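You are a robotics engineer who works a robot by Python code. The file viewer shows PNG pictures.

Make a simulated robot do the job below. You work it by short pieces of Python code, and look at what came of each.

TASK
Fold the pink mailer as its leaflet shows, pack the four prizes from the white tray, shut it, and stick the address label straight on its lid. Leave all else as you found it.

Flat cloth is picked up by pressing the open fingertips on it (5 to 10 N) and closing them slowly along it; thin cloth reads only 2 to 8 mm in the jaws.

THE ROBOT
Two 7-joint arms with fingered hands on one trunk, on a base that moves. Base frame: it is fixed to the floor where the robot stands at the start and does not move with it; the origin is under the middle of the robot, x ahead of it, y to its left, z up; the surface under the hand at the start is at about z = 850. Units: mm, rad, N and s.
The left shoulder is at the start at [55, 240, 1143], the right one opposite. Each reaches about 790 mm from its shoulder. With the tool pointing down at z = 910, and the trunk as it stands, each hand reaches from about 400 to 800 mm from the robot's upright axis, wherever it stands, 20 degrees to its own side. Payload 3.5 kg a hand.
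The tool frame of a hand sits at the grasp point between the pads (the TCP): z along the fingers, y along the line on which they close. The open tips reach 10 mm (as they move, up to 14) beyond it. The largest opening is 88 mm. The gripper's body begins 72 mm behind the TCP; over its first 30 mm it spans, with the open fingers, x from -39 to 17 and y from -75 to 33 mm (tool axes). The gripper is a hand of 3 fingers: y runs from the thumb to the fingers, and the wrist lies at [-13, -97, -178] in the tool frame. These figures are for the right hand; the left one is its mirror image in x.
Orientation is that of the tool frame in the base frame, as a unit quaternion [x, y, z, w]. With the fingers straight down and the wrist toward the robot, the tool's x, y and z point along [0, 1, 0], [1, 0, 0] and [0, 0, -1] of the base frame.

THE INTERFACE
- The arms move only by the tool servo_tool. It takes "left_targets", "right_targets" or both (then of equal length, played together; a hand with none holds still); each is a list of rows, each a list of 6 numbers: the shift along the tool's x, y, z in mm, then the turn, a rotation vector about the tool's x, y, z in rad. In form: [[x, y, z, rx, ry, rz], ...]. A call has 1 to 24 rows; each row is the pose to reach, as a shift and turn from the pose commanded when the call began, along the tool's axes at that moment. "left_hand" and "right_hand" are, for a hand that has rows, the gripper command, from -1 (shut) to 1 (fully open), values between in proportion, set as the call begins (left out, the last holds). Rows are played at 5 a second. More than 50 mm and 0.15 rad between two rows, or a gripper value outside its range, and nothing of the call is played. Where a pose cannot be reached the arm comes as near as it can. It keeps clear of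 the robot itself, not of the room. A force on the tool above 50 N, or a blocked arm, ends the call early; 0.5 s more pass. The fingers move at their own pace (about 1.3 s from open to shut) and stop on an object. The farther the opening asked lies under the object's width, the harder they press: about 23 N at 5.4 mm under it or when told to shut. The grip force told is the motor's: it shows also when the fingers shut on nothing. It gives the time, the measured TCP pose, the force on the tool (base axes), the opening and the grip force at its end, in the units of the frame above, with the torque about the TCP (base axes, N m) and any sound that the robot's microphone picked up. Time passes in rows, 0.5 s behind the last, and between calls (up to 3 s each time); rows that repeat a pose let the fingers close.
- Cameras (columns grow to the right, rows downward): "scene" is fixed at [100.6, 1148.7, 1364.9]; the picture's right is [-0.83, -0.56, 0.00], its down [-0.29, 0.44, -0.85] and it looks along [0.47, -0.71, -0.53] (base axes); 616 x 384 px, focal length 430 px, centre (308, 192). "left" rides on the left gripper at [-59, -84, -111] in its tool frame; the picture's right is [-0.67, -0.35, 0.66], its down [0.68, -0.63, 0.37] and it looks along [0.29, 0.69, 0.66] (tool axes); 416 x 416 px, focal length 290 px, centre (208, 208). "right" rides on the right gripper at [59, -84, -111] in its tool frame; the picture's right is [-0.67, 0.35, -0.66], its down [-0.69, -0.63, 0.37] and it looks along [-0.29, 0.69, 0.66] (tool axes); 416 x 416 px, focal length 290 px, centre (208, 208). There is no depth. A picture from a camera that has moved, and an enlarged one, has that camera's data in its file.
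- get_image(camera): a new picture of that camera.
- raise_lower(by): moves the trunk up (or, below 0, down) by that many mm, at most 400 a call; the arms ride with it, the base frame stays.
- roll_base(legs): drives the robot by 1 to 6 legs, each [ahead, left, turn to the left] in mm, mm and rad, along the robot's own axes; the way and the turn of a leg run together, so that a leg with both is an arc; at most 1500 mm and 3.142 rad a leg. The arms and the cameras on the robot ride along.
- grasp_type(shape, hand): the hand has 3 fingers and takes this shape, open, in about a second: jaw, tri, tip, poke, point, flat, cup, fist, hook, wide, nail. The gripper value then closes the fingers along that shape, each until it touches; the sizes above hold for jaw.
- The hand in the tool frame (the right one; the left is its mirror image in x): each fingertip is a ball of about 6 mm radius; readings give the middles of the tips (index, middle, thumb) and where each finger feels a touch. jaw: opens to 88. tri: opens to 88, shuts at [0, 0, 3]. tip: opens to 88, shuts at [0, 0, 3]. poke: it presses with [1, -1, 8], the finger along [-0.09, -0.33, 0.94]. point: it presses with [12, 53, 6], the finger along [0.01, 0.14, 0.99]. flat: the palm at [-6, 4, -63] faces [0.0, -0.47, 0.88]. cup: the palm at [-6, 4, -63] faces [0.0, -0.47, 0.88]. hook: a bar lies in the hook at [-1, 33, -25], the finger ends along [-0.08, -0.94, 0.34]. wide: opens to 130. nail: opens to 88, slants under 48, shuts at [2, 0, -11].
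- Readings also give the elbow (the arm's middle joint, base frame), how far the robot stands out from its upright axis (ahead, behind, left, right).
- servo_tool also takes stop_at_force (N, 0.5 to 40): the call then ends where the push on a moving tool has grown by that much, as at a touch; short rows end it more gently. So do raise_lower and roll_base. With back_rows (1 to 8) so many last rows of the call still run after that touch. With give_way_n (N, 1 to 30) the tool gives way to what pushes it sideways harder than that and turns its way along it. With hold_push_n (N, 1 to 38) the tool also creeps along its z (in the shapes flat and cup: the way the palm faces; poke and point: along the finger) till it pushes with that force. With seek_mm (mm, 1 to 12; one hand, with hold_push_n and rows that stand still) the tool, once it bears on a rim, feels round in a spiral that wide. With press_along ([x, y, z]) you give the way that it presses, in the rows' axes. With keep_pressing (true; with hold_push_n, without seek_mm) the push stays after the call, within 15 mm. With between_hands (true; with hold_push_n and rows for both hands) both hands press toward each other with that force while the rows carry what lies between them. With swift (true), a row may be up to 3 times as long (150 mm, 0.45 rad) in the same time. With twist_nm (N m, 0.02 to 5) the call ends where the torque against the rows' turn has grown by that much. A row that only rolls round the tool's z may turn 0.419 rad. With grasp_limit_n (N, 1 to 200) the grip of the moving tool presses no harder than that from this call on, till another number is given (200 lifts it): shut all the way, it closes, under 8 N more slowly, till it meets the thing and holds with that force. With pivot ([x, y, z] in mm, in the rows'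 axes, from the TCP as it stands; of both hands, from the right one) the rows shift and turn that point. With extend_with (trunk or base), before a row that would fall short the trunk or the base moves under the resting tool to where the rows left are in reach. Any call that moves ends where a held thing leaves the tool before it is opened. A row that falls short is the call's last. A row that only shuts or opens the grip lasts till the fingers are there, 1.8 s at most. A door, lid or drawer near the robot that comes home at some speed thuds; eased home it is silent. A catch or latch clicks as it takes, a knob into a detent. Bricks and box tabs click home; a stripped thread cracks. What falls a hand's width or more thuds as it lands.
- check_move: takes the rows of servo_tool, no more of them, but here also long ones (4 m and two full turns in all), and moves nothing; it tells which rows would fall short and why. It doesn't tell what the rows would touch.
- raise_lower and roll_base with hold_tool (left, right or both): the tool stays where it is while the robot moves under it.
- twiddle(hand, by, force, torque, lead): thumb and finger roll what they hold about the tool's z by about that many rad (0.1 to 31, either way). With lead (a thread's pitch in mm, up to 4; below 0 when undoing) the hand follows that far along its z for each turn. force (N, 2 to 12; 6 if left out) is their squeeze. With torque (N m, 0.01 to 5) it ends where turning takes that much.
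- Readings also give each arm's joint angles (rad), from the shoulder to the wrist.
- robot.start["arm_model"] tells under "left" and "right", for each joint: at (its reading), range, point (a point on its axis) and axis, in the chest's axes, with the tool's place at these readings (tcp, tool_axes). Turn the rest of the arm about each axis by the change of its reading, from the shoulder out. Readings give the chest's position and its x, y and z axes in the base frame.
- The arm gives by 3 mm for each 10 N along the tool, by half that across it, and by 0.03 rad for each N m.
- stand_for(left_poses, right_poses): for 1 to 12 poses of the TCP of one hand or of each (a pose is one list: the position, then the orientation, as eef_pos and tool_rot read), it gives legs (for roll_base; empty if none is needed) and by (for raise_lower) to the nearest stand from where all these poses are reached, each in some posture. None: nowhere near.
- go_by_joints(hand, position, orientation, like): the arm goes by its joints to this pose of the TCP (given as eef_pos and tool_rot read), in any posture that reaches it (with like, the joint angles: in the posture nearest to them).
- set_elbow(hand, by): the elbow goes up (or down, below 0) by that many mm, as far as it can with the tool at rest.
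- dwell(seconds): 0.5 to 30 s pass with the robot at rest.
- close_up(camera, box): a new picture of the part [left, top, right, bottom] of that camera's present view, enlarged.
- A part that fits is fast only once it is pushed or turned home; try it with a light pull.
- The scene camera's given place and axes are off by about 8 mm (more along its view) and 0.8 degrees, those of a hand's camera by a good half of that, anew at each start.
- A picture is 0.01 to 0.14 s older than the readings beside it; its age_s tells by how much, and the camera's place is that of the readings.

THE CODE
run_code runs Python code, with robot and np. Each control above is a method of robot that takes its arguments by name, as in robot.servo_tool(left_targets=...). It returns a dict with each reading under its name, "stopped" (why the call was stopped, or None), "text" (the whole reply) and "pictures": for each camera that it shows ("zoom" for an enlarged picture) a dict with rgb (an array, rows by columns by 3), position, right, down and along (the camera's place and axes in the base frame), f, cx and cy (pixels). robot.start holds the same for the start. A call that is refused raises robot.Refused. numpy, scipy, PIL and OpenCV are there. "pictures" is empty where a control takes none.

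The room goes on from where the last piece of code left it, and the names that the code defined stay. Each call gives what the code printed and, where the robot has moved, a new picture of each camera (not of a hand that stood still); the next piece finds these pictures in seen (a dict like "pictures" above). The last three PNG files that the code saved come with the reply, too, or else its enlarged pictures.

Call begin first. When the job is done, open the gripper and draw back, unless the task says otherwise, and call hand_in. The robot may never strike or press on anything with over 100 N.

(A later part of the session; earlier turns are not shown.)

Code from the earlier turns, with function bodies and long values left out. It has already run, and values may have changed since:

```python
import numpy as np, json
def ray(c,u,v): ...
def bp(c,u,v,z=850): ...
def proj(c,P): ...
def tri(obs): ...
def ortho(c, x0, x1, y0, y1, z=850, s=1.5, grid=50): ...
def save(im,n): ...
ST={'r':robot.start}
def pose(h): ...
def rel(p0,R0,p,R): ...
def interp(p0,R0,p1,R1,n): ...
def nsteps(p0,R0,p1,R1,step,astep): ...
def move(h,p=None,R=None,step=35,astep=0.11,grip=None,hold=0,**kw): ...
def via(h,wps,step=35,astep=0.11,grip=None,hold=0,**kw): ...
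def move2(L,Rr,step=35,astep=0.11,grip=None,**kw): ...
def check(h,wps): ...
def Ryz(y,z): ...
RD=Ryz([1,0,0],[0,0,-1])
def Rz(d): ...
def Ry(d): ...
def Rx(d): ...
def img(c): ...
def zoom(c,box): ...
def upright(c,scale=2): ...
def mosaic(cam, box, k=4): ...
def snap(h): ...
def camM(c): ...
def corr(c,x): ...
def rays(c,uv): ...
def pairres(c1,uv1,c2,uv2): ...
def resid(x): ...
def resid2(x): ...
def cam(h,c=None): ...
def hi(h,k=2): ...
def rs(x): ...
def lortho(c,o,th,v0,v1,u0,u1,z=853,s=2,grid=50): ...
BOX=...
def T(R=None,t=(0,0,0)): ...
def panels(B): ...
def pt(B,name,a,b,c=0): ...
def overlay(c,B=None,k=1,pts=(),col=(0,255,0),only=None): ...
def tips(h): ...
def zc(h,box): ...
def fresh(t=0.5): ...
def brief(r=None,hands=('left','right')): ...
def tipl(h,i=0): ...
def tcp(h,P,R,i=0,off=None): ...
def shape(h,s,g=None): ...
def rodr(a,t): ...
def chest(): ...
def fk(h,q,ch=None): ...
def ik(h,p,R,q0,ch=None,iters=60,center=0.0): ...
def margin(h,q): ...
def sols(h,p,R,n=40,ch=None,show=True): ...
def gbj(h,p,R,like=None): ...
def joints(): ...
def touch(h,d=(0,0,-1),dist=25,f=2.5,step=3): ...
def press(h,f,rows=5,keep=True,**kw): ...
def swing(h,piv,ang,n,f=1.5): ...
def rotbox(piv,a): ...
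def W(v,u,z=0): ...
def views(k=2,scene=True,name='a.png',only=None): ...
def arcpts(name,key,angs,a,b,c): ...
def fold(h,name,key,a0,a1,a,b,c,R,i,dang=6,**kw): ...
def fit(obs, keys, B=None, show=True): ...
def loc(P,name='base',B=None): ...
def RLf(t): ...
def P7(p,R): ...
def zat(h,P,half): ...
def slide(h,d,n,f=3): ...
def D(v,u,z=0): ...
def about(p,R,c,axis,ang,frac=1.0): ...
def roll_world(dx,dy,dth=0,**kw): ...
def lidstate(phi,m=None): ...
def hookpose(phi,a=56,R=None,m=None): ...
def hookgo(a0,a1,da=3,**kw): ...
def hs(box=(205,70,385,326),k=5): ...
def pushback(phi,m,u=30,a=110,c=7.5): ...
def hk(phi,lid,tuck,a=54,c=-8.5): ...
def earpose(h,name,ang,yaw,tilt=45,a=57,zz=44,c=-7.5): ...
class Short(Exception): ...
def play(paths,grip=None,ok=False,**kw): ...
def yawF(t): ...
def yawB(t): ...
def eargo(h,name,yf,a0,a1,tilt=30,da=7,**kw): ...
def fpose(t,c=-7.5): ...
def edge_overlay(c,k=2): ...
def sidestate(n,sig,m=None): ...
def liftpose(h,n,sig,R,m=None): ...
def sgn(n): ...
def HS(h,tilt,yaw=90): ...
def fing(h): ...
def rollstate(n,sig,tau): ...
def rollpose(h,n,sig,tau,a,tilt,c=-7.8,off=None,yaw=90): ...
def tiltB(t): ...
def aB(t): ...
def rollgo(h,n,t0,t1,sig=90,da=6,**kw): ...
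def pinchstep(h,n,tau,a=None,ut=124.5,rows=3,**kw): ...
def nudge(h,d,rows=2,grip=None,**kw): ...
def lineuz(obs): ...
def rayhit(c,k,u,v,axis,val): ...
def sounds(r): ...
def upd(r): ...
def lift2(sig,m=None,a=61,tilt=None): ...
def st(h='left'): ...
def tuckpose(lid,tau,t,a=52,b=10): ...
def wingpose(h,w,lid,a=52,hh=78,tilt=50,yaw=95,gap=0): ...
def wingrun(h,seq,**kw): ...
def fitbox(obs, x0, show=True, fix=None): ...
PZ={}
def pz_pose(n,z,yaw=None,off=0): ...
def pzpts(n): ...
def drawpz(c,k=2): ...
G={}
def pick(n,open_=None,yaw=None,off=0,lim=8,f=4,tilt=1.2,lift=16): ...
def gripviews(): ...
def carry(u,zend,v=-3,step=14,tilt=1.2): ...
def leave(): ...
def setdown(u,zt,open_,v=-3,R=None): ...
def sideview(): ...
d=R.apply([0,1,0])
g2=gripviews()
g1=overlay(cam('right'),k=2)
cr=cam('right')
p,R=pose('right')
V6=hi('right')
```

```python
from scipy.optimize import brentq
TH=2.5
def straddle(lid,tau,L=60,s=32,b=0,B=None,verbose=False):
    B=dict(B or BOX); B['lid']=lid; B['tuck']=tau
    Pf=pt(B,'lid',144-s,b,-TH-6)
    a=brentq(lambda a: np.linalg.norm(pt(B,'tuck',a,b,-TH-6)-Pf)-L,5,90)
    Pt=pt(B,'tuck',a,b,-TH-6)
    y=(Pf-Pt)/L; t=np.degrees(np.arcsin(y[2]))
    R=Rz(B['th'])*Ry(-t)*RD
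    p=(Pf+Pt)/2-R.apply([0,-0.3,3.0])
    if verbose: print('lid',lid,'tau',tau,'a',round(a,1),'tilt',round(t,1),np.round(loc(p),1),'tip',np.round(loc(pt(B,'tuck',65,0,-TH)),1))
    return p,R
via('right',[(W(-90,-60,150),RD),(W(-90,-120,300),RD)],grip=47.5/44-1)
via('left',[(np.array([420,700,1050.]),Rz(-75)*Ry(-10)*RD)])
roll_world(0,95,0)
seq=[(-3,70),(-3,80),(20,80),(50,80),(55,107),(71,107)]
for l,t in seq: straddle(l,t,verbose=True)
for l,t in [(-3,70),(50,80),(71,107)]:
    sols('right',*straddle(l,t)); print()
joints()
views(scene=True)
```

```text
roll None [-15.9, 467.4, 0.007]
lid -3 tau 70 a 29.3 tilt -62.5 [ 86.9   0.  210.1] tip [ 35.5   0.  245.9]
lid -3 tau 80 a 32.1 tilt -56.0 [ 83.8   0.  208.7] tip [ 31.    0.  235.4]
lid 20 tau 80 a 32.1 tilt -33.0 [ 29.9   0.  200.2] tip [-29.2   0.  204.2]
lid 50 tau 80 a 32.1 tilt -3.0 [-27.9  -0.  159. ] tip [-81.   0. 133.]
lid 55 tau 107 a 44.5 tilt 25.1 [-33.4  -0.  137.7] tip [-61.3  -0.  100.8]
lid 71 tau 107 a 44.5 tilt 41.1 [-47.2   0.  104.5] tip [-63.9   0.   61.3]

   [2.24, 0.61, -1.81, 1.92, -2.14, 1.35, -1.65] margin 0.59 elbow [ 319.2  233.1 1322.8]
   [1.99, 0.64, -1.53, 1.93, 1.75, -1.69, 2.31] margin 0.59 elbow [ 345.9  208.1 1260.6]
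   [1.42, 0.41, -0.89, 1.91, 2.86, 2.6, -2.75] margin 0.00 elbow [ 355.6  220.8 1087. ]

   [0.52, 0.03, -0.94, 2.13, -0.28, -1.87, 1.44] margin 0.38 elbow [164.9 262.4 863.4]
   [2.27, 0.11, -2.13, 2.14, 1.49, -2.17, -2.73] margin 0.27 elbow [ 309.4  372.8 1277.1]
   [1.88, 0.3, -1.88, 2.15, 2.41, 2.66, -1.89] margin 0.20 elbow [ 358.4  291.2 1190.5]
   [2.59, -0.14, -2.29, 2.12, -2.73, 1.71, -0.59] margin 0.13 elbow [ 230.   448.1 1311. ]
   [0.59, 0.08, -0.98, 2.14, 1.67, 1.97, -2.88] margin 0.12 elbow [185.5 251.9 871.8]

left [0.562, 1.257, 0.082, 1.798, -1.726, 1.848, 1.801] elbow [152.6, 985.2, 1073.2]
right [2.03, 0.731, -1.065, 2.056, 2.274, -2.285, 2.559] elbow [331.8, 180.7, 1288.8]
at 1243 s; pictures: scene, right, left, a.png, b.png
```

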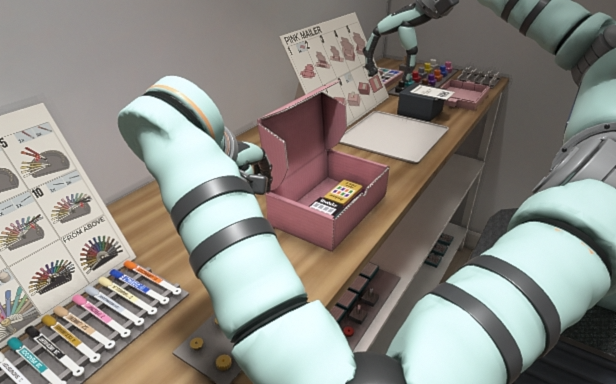

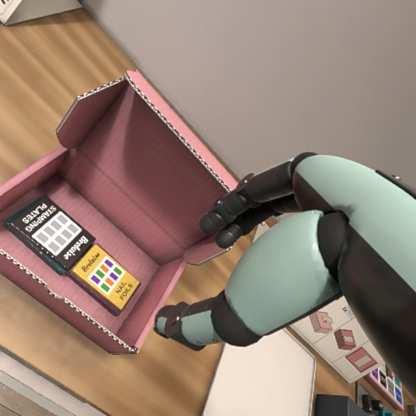

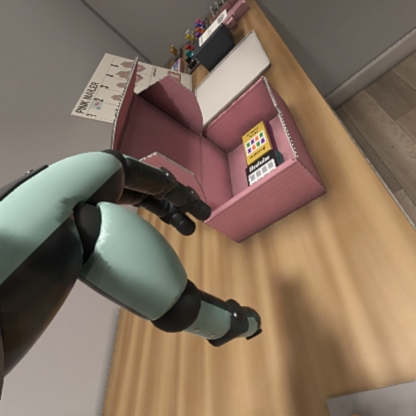

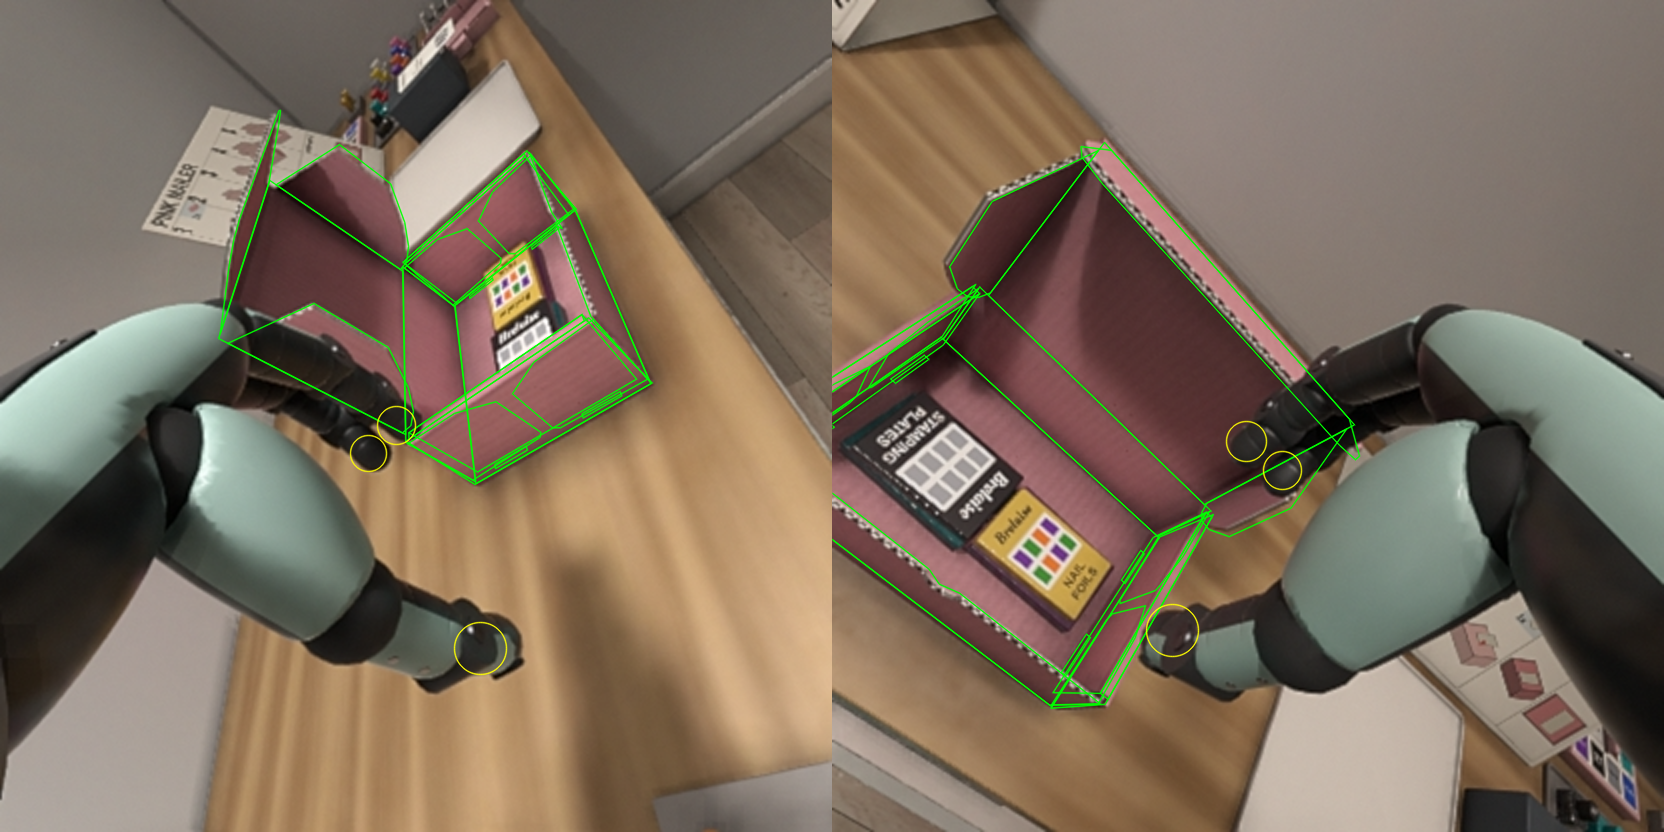

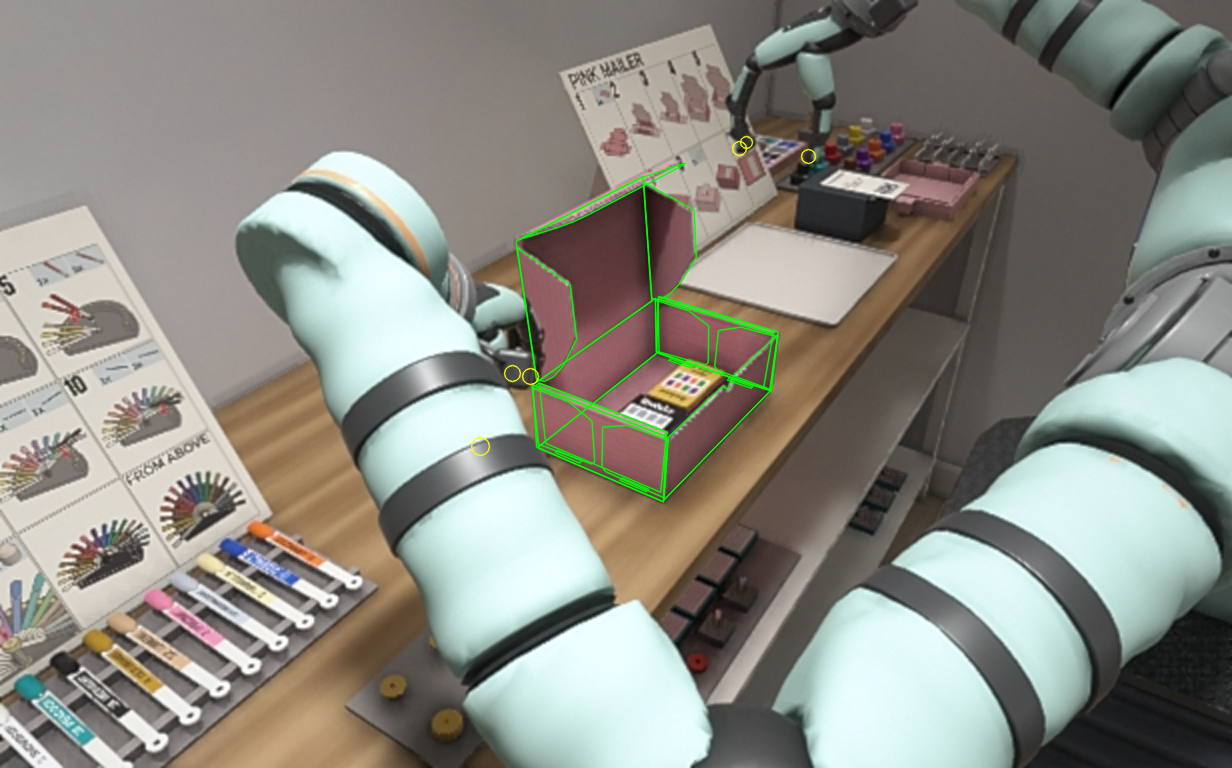

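```python
LJ=90.
def lidpose(lid,tau,a=42,b=45,tmin=-15,gap=0,L=None,B=None,verbose=False,fgap=0):
    L=L or LJ
    B=dict(B or BOX); B['lid']=lid; B['tuck']=tau
    Pt=pt(B,'tuck',a,b,-TH-6-gap)
    def f(t):
        y=(Rz(B['th'])*Ry(-t)*RD).apply([0,1,0])
        return -loc(Pt+L*y,'lid',B)[2]-TH-6-fgap
    base=B['back']-90+lid
    ts=brentq(f,base-90,base-20)
    t=max(ts,tmin)
    R=Rz(B['th'])*Ry(-t)*RD
    p=Pt+R.apply([0,L/2+0.3,-2.0])
    if verbose: print('lid',lid,'tau',tau,'ts',round(ts,1),'t',round(t,1),np.round(loc(p),1),'finger',np.round(loc(Pt+L*R.apply([0,1,0]),'lid',B),1),'tip',np.round(loc(pt(B,'tuck',65,0,-TH)),1))
    return p,R
roll_world(-10,50,0)
seq=[(-3,70,-15),(0,85,-15),(15,85,-22),(30,85,-28),(45,85,-28),(55,85,-28),(57,107,-28),(72,107,-28)]
wps=[lidpose(l,t,tmin=tm,verbose=True) for l,t,tm in seq]
p0,R0=lidpose(-3,70,gap=25)
print(check('right',[(np.array([430,500,1180.]),R0),(p0,R0)]+wps))
shape('left','poke')
kwL=dict(tilt=50,yaw=74,a=48,hh=75)
Rs=Rz(-86)*Ry(-30)*RD
ps=W(78+8.5+2,92,52)-Rs.apply([-1.5,3.5,3.5])
print(check('left',[wingpose('left',50,0,**kwL),wingpose('left',110,0,**kwL),wingpose('left',50,0,**kwL),(ps+[15,70,20],Rs),(ps,Rs)]))
joints()
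```

```text
roll None [-25.4, 516.7, 0.008]
lid -3 tau 70 ts -66.0 t -15 [103.1  45.  231.4] finger [152.3  45.  -52.3] tip [ 35.5   0.  245.9]
lid 0 tau 85 ts -59.6 t -15 [ 89.2  45.  220.2] finger [137.4  45.  -46.9] tip [ 21.3   0.  227.2]
lid 15 tau 85 ts -44.6 t -22 [ 47.9  45.  201. ] finger [105.8  45.  -33.5] tip [-17.    0.  207.3]
lid 30 tau 85 ts -29.6 t -28 [ 11.2  45.  172.9] finger [ 82.4  45.  -10.5] tip [-48.8   0.  178.2]
lid 45 tau 85 ts -14.6 t -14.6 [-12.9  45.  151. ] finger [81.  45.  -8.5] tip [-72.    0.  141.8]
lid 55 tau 85 ts -4.6 t -4.6 [-25.3  45.  134. ] finger [81.  45.  -8.5] tip [-81.9   0.  114.7]
lid 57 tau 107 ts -1.4 t -1.4 [-15.1  45.  120.5] finger [65.8 45.  -8.5] tip [-62.3  -0.   95.9]
lid 72 tau 107 ts 13.6 t 13.6 [-24.5  45.   94.8] finger [65.8 45.  -8.5] tip [-63.7  -0.   58.8]
every row is in reach
right fingertips at the last pose, as now bent (base frame): [[472.0, 548.0, 950.0], [473.0, 534.0, 952.0], [415.0, 544.0, 938.0]]
every row is in reach
left fingertips at the last pose, as now bent (base frame): [[557.0, 591.0, 903.0], [564.0, 616.0, 937.0], [553.0, 612.0, 934.0]]
left [0.562, 1.257, 0.082, 1.798, -1.728, 1.847, 1.801] elbow [141.0, 1035.0, 1071.0]
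right [2.03, 0.731, -1.065, 2.056, 2.274, -2.285, 2.559] elbow [316.4, 233.2, 1289.7]
at 1247 s; pictures: scene, right, left
```

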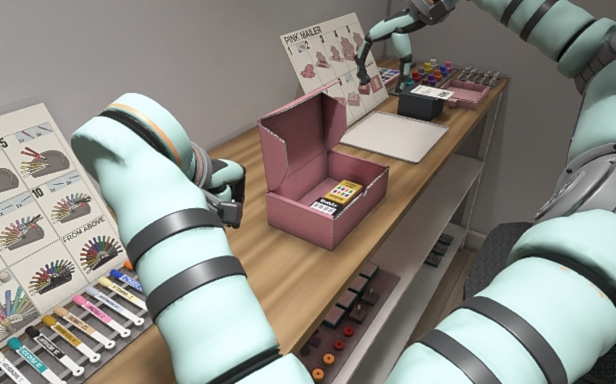

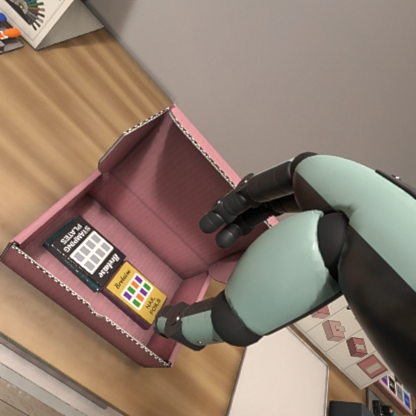

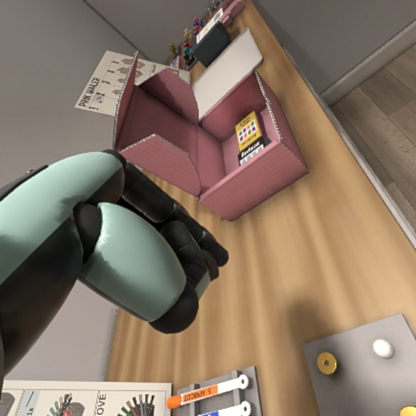

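```python
via('right',[(np.array([430,500,1185.]),R0),(p0+[0,0,30],R0),(p0,R0)],grip=77.5/44-1,grasp_limit_n=200)
p,R=wingpose('left',50,0,**kwL)
via('left',[(p+[-20,50,20],R),(p,R)])
def lidrun(seq,fmax=10,**kw):
    for l,t,tm in seq:
        p,R=lidpose(l,t,tmin=tm,**kw)
        move('right',p,R,step=4,astep=0.04,hold=2)
        F=np.array(ST['r'].get('right_mean force',ST['r']['right_contact_force']))
        print(l,t,F,ST['r'].get('right_touch'),np.round(pose('right')[0]-p,1),ST['r']['left_contact_force'],ST['r'].get('heard',''))
        BOX['lid']=l;BOX['tuck']=t
        if np.linalg.norm(F)>fmax: print('force!'); break
lidrun([(-3,69,-15),(-2,77,-15),(-1,85,-15)])
c=hs((220,50,410,260),5)
save(overlay(c),'b.png')
views(scene=False);joints()
```

```text
-3 69 [0.3 0.4 0.7] [None, None, [0.0, -46.4, 8.3]] [1.3 0.1 0.5] [-0.2, 0.1, -0.2] 
-2 77 [0.3 0.4 1.3] [None, None, [-0.2, -45.4, 7.6]] [-1.4  0.6 -0.2] [0.5, -0.3, 0.5] 
-1 85 [-0.2  0.5  1.8] [None, None, [1.2, -46.0, 8.8]] [-2.2  1.5  0.5] [-0.8, -0.7, -0.1] 
left [0.674, 0.527, -0.035, 1.58, -1.677, 1.367, 1.745] elbow [214.2, 887.6, 929.1]
right [1.719, 0.377, -0.878, 1.115, 1.812, -2.157, 1.74] elbow [349.7, 306.7, 1177.3]
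at 1256 s; pictures: scene, right, left, b.png, a.png
```

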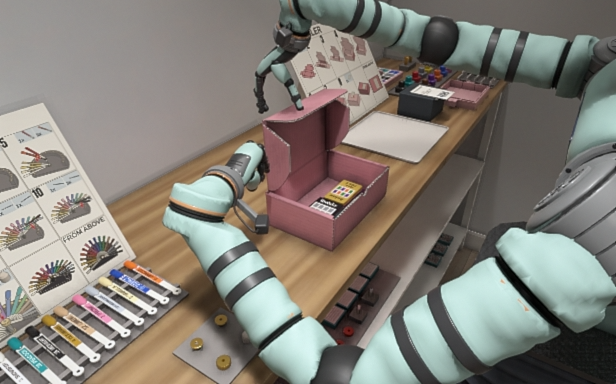

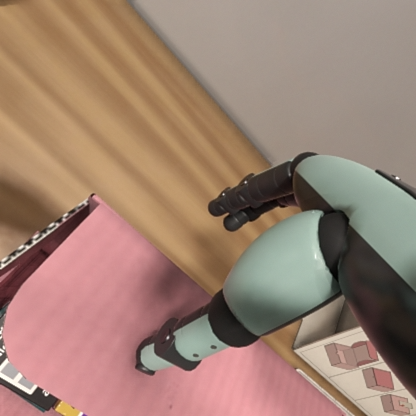

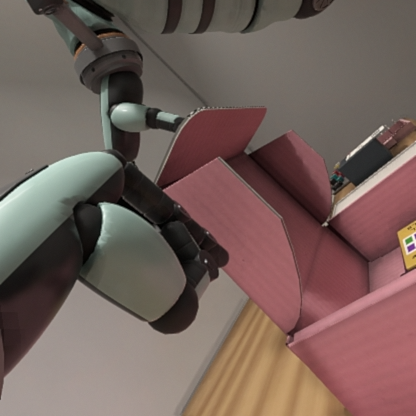

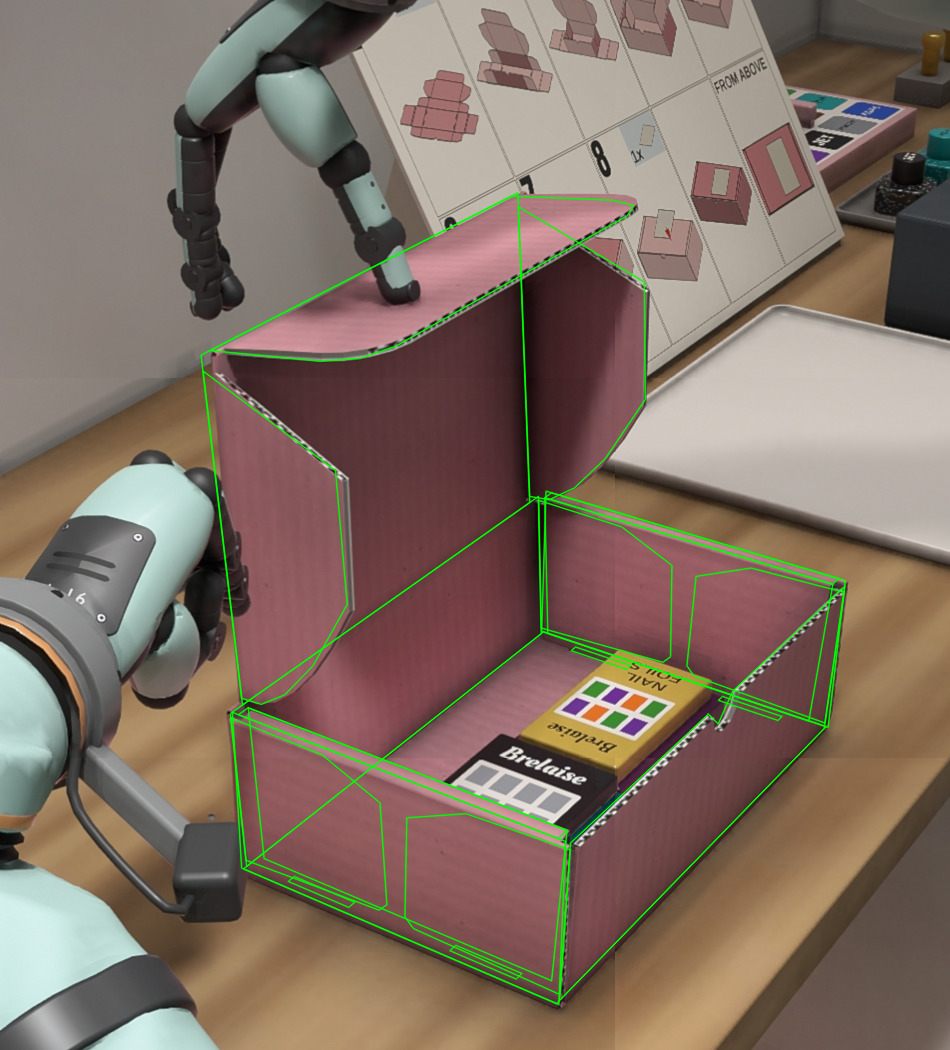

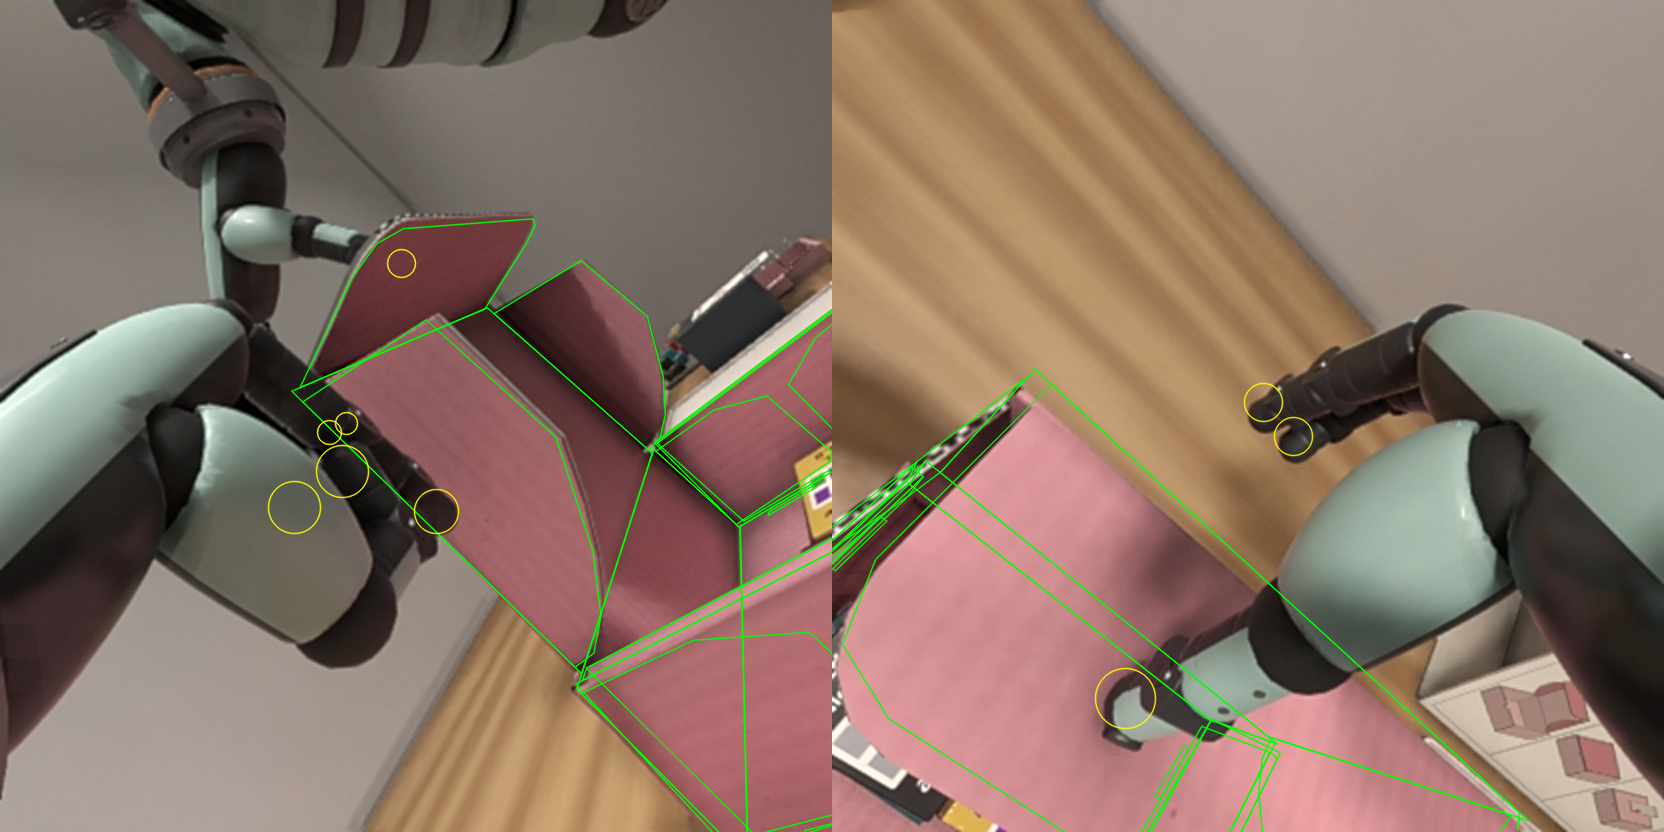

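```python
upd(robot.set_elbow(hand='left',by=90))
lidrun([(-1,94,-15)],a=40)
wingrun('left',[(75,0),(92,0),(103,0),(112,0)],**kwL)
via('left',[wingpose('left',w,0,**kwL) for w in (95,75,55)],step=10)
BOX['wingL']=91
lidrun([(6,92,-18),(13,90,-21),(20,88,-24)],a=40)
c=hs((220,50,410,260),5)
save(overlay(c),'b.png')
views(scene=False);joints()
```

```text
-1 94 [-0.8  1.6  2.9] [None, None, [1.2, -44.6, 6.3]] [ 3.2 -2.8  0.5] [0.7, -0.3, -1.1] 
75 0 [-0.9 -0.4  0.8] None [ 2.7  0.1 -1.4]
92 0 [-1.  -0.2  0.3] None [ 0.1 -0.2  1.3]
103 0 [-0.8  0.6  0.3] [[-4.3, 3.3, 9.0], None, None] [ 1.3 -1.  -0.7]
112 0 [-0.6  1.2 -0.3] [[-4.5, 3.7, 8.8], None, None] [-0.1  1.5 -0.9]
6 92 [ 0.2 -1.2  1.9] [None, None, [0.6, -42.4, 6.7]] [-0.   1.7 -0.1] [0.6, -0.2, 0.5] 
13 90 [0.1 1.3 2.4] [None, None, [1.3, -43.3, 7.6]] [-0.1 -1.7  0.1] [0.8, -0.4, 0.6] 
20 88 [ 0.1 -0.8  2.1] [None, None, [-1.0, -41.8, 5.9]] [ 1.1  1.9 -0.5] [-0.4, 1.2, 0.6] 
left [0.798, 0.93, -0.552, 1.59, -0.915, 0.894, 1.588] elbow [220.0, 965.5, 1014.7]
right [1.658, 0.417, -0.923, 1.278, 2.035, -2.253, 1.936] elbow [352.5, 287.1, 1159.0]
at 1270 s; pictures: scene, right, left, b.png, a.png
```

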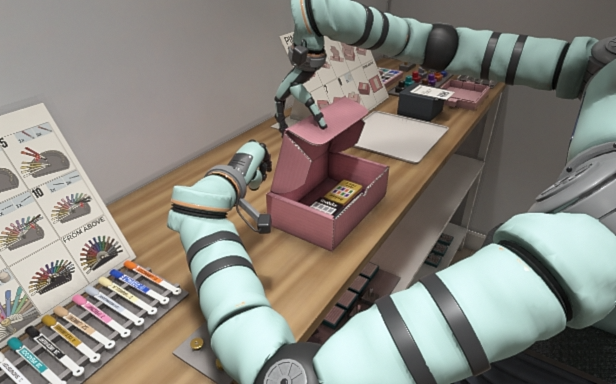

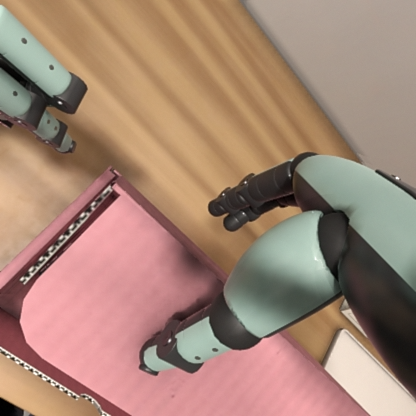

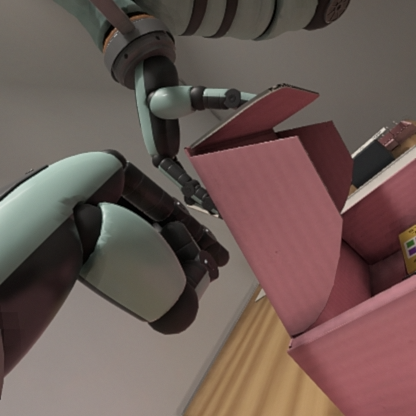

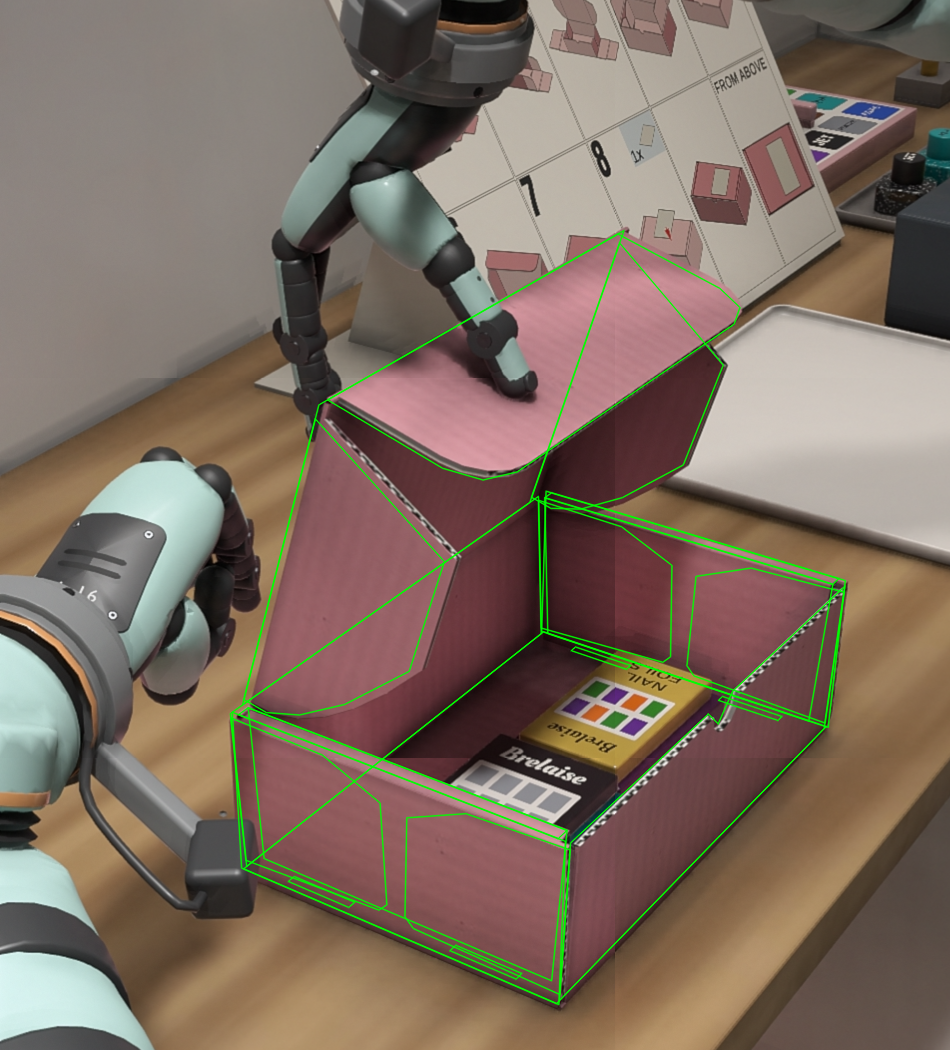

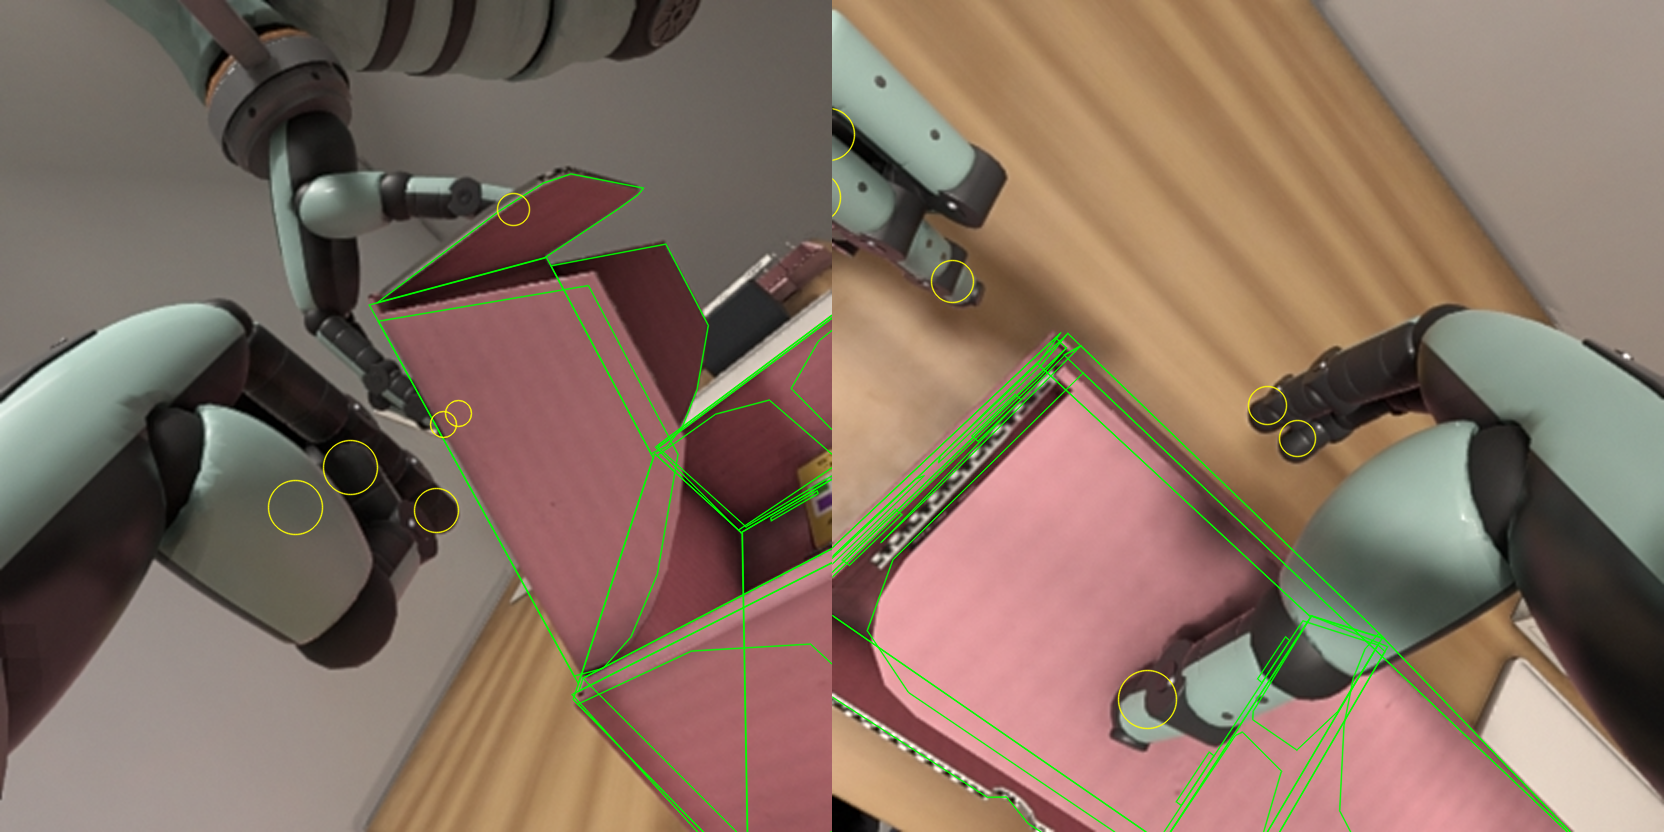

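```python
ps=W(92,95,52)-Rs.apply([-1.5,3.5,3.5])
via('left',[(W(70,175,135),Rz(-80)*Ry(-40)*RD),(ps+[12,45,25],Rs),(ps+[6,0,0],Rs)],step=20,stop_at_force=5)
move('left',ps+[-5,0,0],Rs,step=2,hold=2)
brief(); print(np.round(loc(tips('left')[0]),1))
lidrun([(28,88,-27),(36,88,-28),(43,88,-28),(50,88,-28)],a=41)
c=hs((220,50,410,260),5)
save(overlay(c),'b.png')
views(scene=False);joints()
```

```text
t=1278.7 stopped=None
 left: p=[556.5, 597.0, 906.2] y=[0.06, -0.86, 0.5] z=[0.04, -0.5, -0.87] F=[-0.13, -0.16, 0.2] gap=0.0 gf=0.1 touch=None
 right: p=[506.6, 544.9, 1043.8] y=[0.91, -0.01, -0.41] z=[-0.41, 0.01, -0.91] F=[-0.23, -0.74, 2.63] gap=78.3 gf=0.0 touch=[None, None, [-0.3, -42.4, 5.6]]
[84.8 98.1 52.3]
28 88 [0.3 1.  2.5] [None, None, [0.7, -42.5, 5.7]] [-0.9  0.3  0.4] [0.2, -0.6, 0.3] 
36 88 [-0.6  1.4  3. ] [None, None, [-0.5, -40.8, 5.0]] [-0.9 -0.4 -2.7] [0.4, 0.8, 0.1] 
43 88 [-0.8  0.7  3. ] [None, None, [0.4, -40.8, 4.2]] [ 0.9 -1.5  0.4] [-0.3, 0.1, 0.2] 
50 88 [-1.7 -0.4  2.4] [None, None, [-0.7, -41.0, 4.5]] [-0.5  0.4  1. ] [0.4, 0.5, 0.1] 
left [1.122, 0.73, -0.892, 1.141, -1.164, 1.166, 1.456] elbow [291.1, 890.7, 1043.8]
right [1.543, 0.513, -1.047, 1.789, 1.799, -2.203, 2.253] elbow [350.2, 253.1, 1132.0]
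at 1285 s; pictures: scene, right, left, b.png, a.png
```

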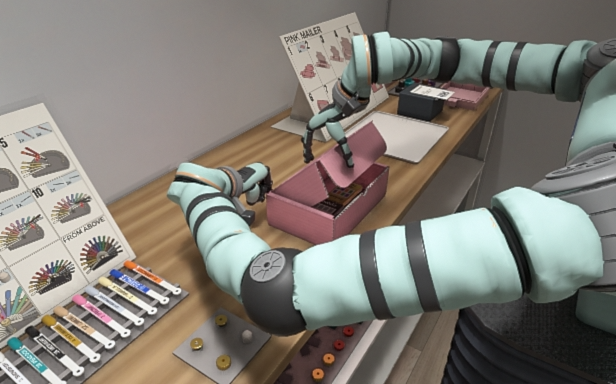

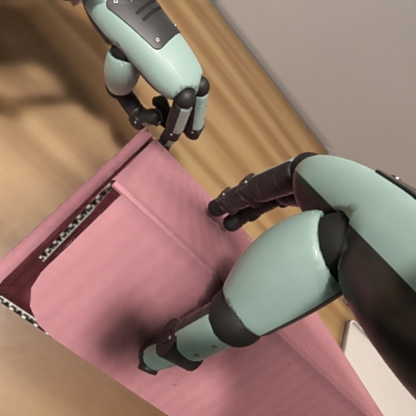

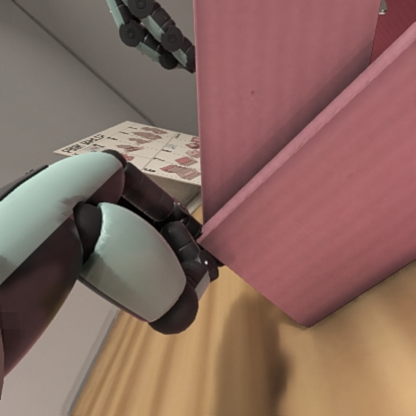

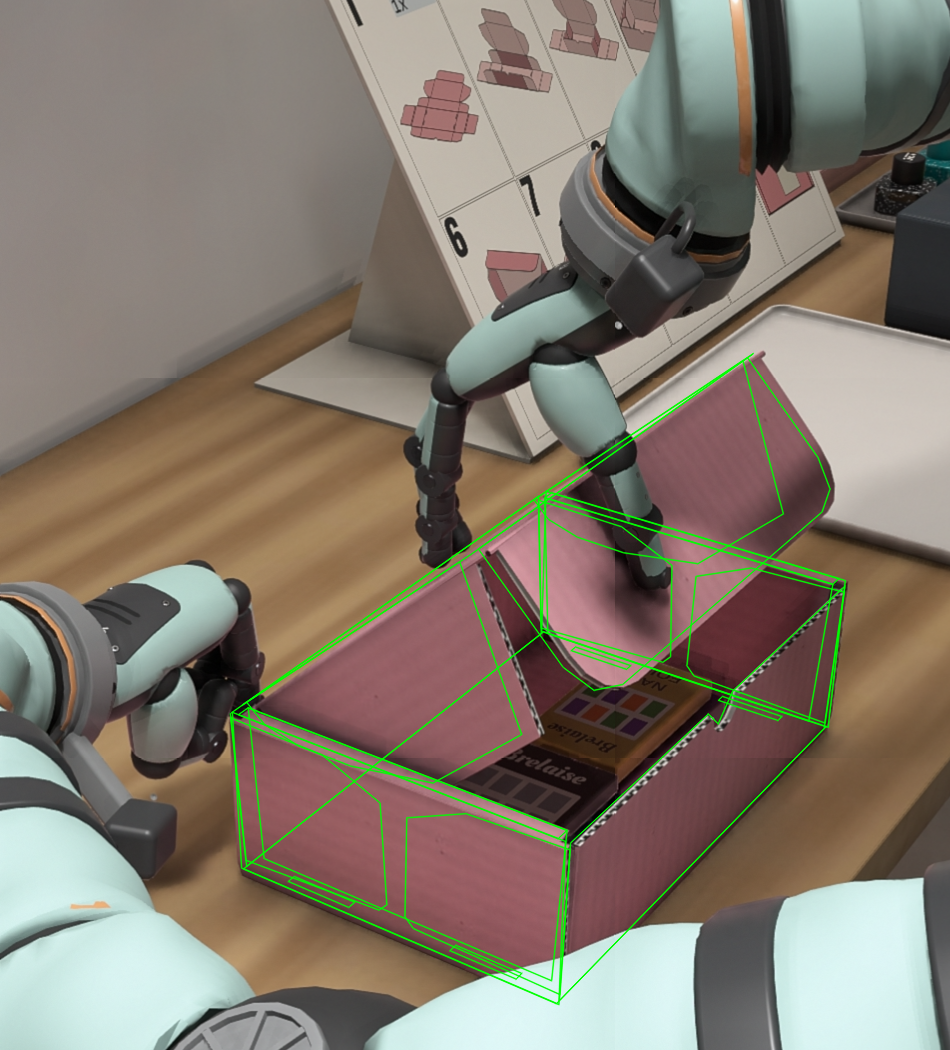

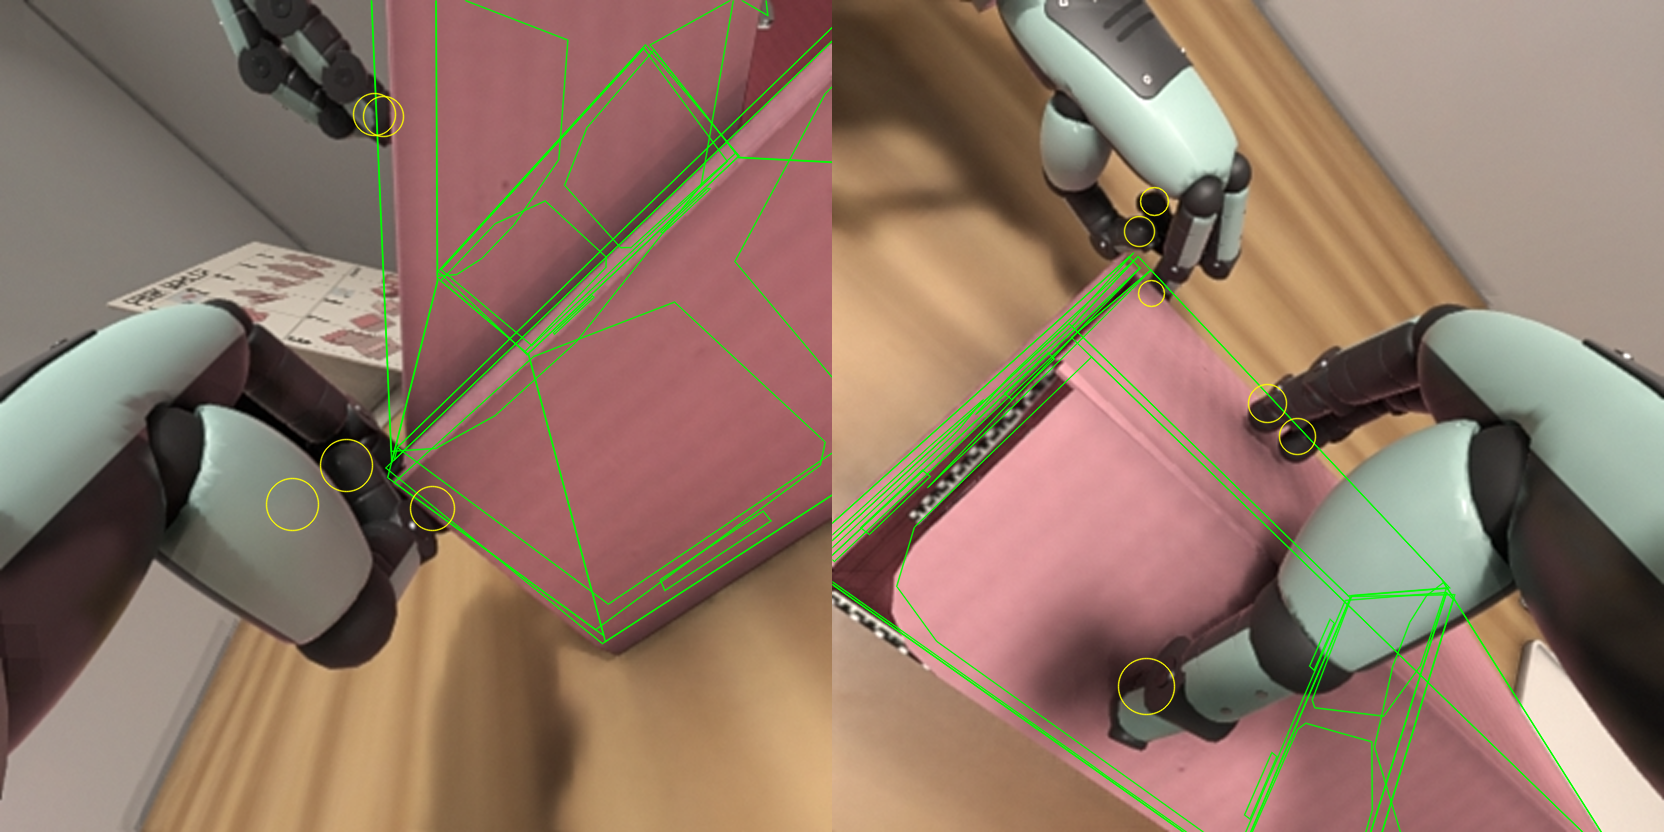

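```python
cr=hi('right')
obs=[(c,1,'wingL',(63,-115),(542,734)),(c,1,'wingL',(0,-138),(482,566)),(c,1,'lid',(144,105),(488,552)),(c,1,'lid',(144,-105),(764,354)),(c,1,'front',(73,112.5),(843,590)),(c,1,'front',(73,-112.5),(571,847)),(c,1,'lid',(0,105),(250,708)),
(c,1,'tuck',(50,100),(572,664)),(c,1,'tuck',(50,-100),(821,455)),(cr,1,'wingL',(63,-115),(83,517)),(cr,1,'lid',(144,105),(226,368)),(c,1,'base',(-74,114.5),(560,1005)),(c,1,'base',(74,114.5),(240,873))]
B=fit(obs[:-2]+obs[-1:],['x','y','th','lid','back','wingL','tuck','front'])
print(np.round(loc(pt(B,'wingL',63,-115),B=B),1))
save(cr['rgb'],'a.png')
z1=robot.close_up(camera='scene',box=[300,170,370,225])['pictures']['zoom']; save(z1['rgb'],'b.png')
```

```text
{'x': np.float64(469.8), 'y': np.float64(498.1), 'th': np.float64(-0.4), 'lid': np.float64(42.8), 'back': np.float64(93.4), 'wingL': np.float64(92.7), 'tuck': np.float64(91.8), 'front': np.float64(87.1)} res [ 0.1 -0.3 -2.3 -1.1 -0.7  1.2 -0.8 -0.7 -0.1 -2.4  1.4 -1.5  2.4  1.4  0.9  2.3  0.8  1.6  0.2 -0.6 -0.6 -1.9  0.5 -1.5]
[-56.9 102.1 106. ]
at 1285 s; pictures: a.png, b.png
```

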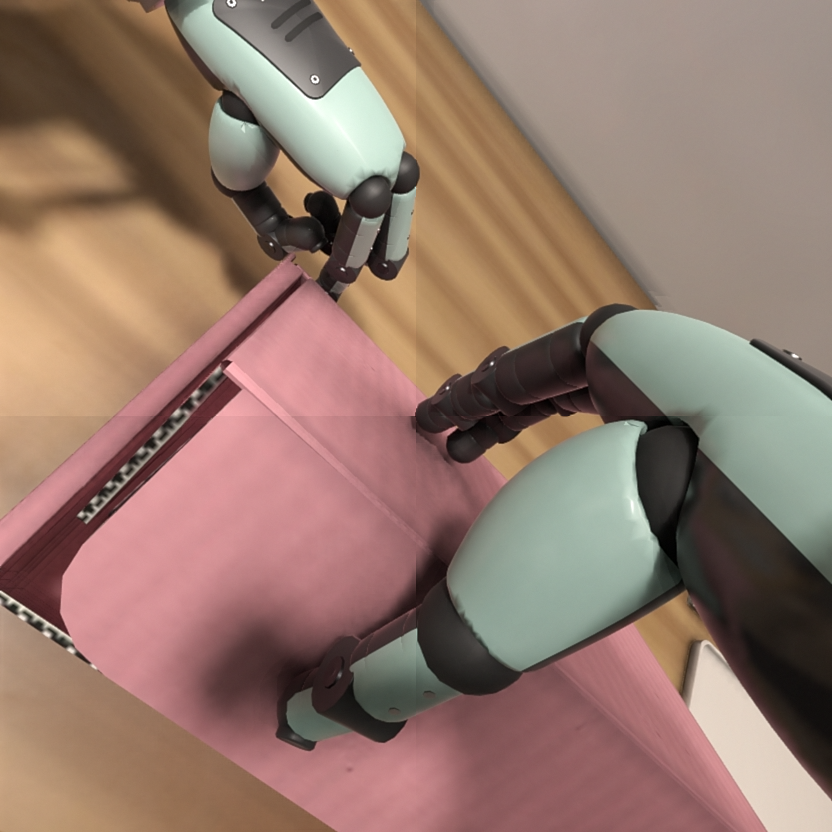

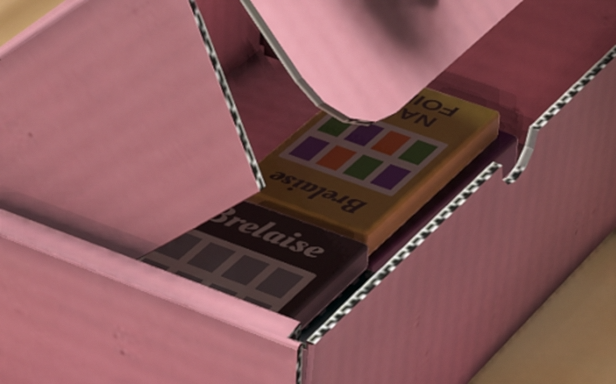

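```python
B=fit(obs[:4]+obs[6:11],['lid','back','wingL','tuck'])
BOX.update(B)
th_=tips('right')[2]; print('thumb in tuck',np.round(loc(th_,'tuck'),1),'fingers in lid',[np.round(loc(t,'lid'),1) for t in tips('right')[:2]])
lp=lidpose(BOX['lid'],BOX['tuck'],a=loc(th_,'tuck')[0],tmin=-28,verbose=True)
print(np.round(lp[0]-pose('right')[0],1),np.degrees((lp[1]*pose('right')[1].inv()).magnitude()))
for l,t in [(48,100),(52,107),(58,108),(62,108),(66,108),(69,108)]: lidpose(l,t,a=40,tmin=-28,verbose=True)
```

```text
{'lid': np.float64(42.8), 'back': np.float64(93.4), 'wingL': np.float64(92.7), 'tuck': np.float64(91.8)} res [ 0.1 -0.3 -2.3 -1.1 -0.7  1.2 -0.8 -0.7  2.4  1.4  0.9  2.3  0.8  1.6  0.2 -0.6 -0.6 -1.9]
thumb in tuck [36.9 45.7 -5.7] fingers in lid [array([ 74.2,  51.2, -12.1]), array([ 74.5,  36.6, -11.6])]
lid 42.80953802842129 tau 91.78937158041003 ts -13.3 t -13.3 [-20.8  45.  141.3] finger [73.8 45.  -8.5] tip [-79.6  -0.  124.8]
[-1.2 -0.8 -1. ] 3.4553492379183637
lid 48 tau 100 ts -5.3 t -5.3 [-24.2  45.  128.4] finger [70.2 45.  -8.5] tip [-76.2   0.  105.8]
lid 52 tau 107 ts -1.4 t -1.4 [-23.7  45.  118.9] finger [65.1 45.  -8.5] tip [-70.9   0.   92.4]
lid 58 tau 108 ts 4.5 t 4.5 [-27.4  45.  108.6] finger [64.3 45.  -8.5] tip [-71.1  -0.   77.3]
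lid 62 tau 108 ts 8.5 t 8.5 [-29.8  45.  101.7] finger [64.3 45.  -8.5] tip [-71.2   0.   67.5]
lid 66 tau 108 ts 12.5 t 12.5 [-31.6  45.   94.7] finger [64.3 45.  -8.5] tip [-70.5  -0.   57.7]
lid 69 tau 108 ts 15.5 t 15.5 [-32.7  45.   89.4] finger [64.3 45.  -8.5] tip [-69.6  -0.   50.4]
at 1285 s; pictures: none, as the robot has not moved
```

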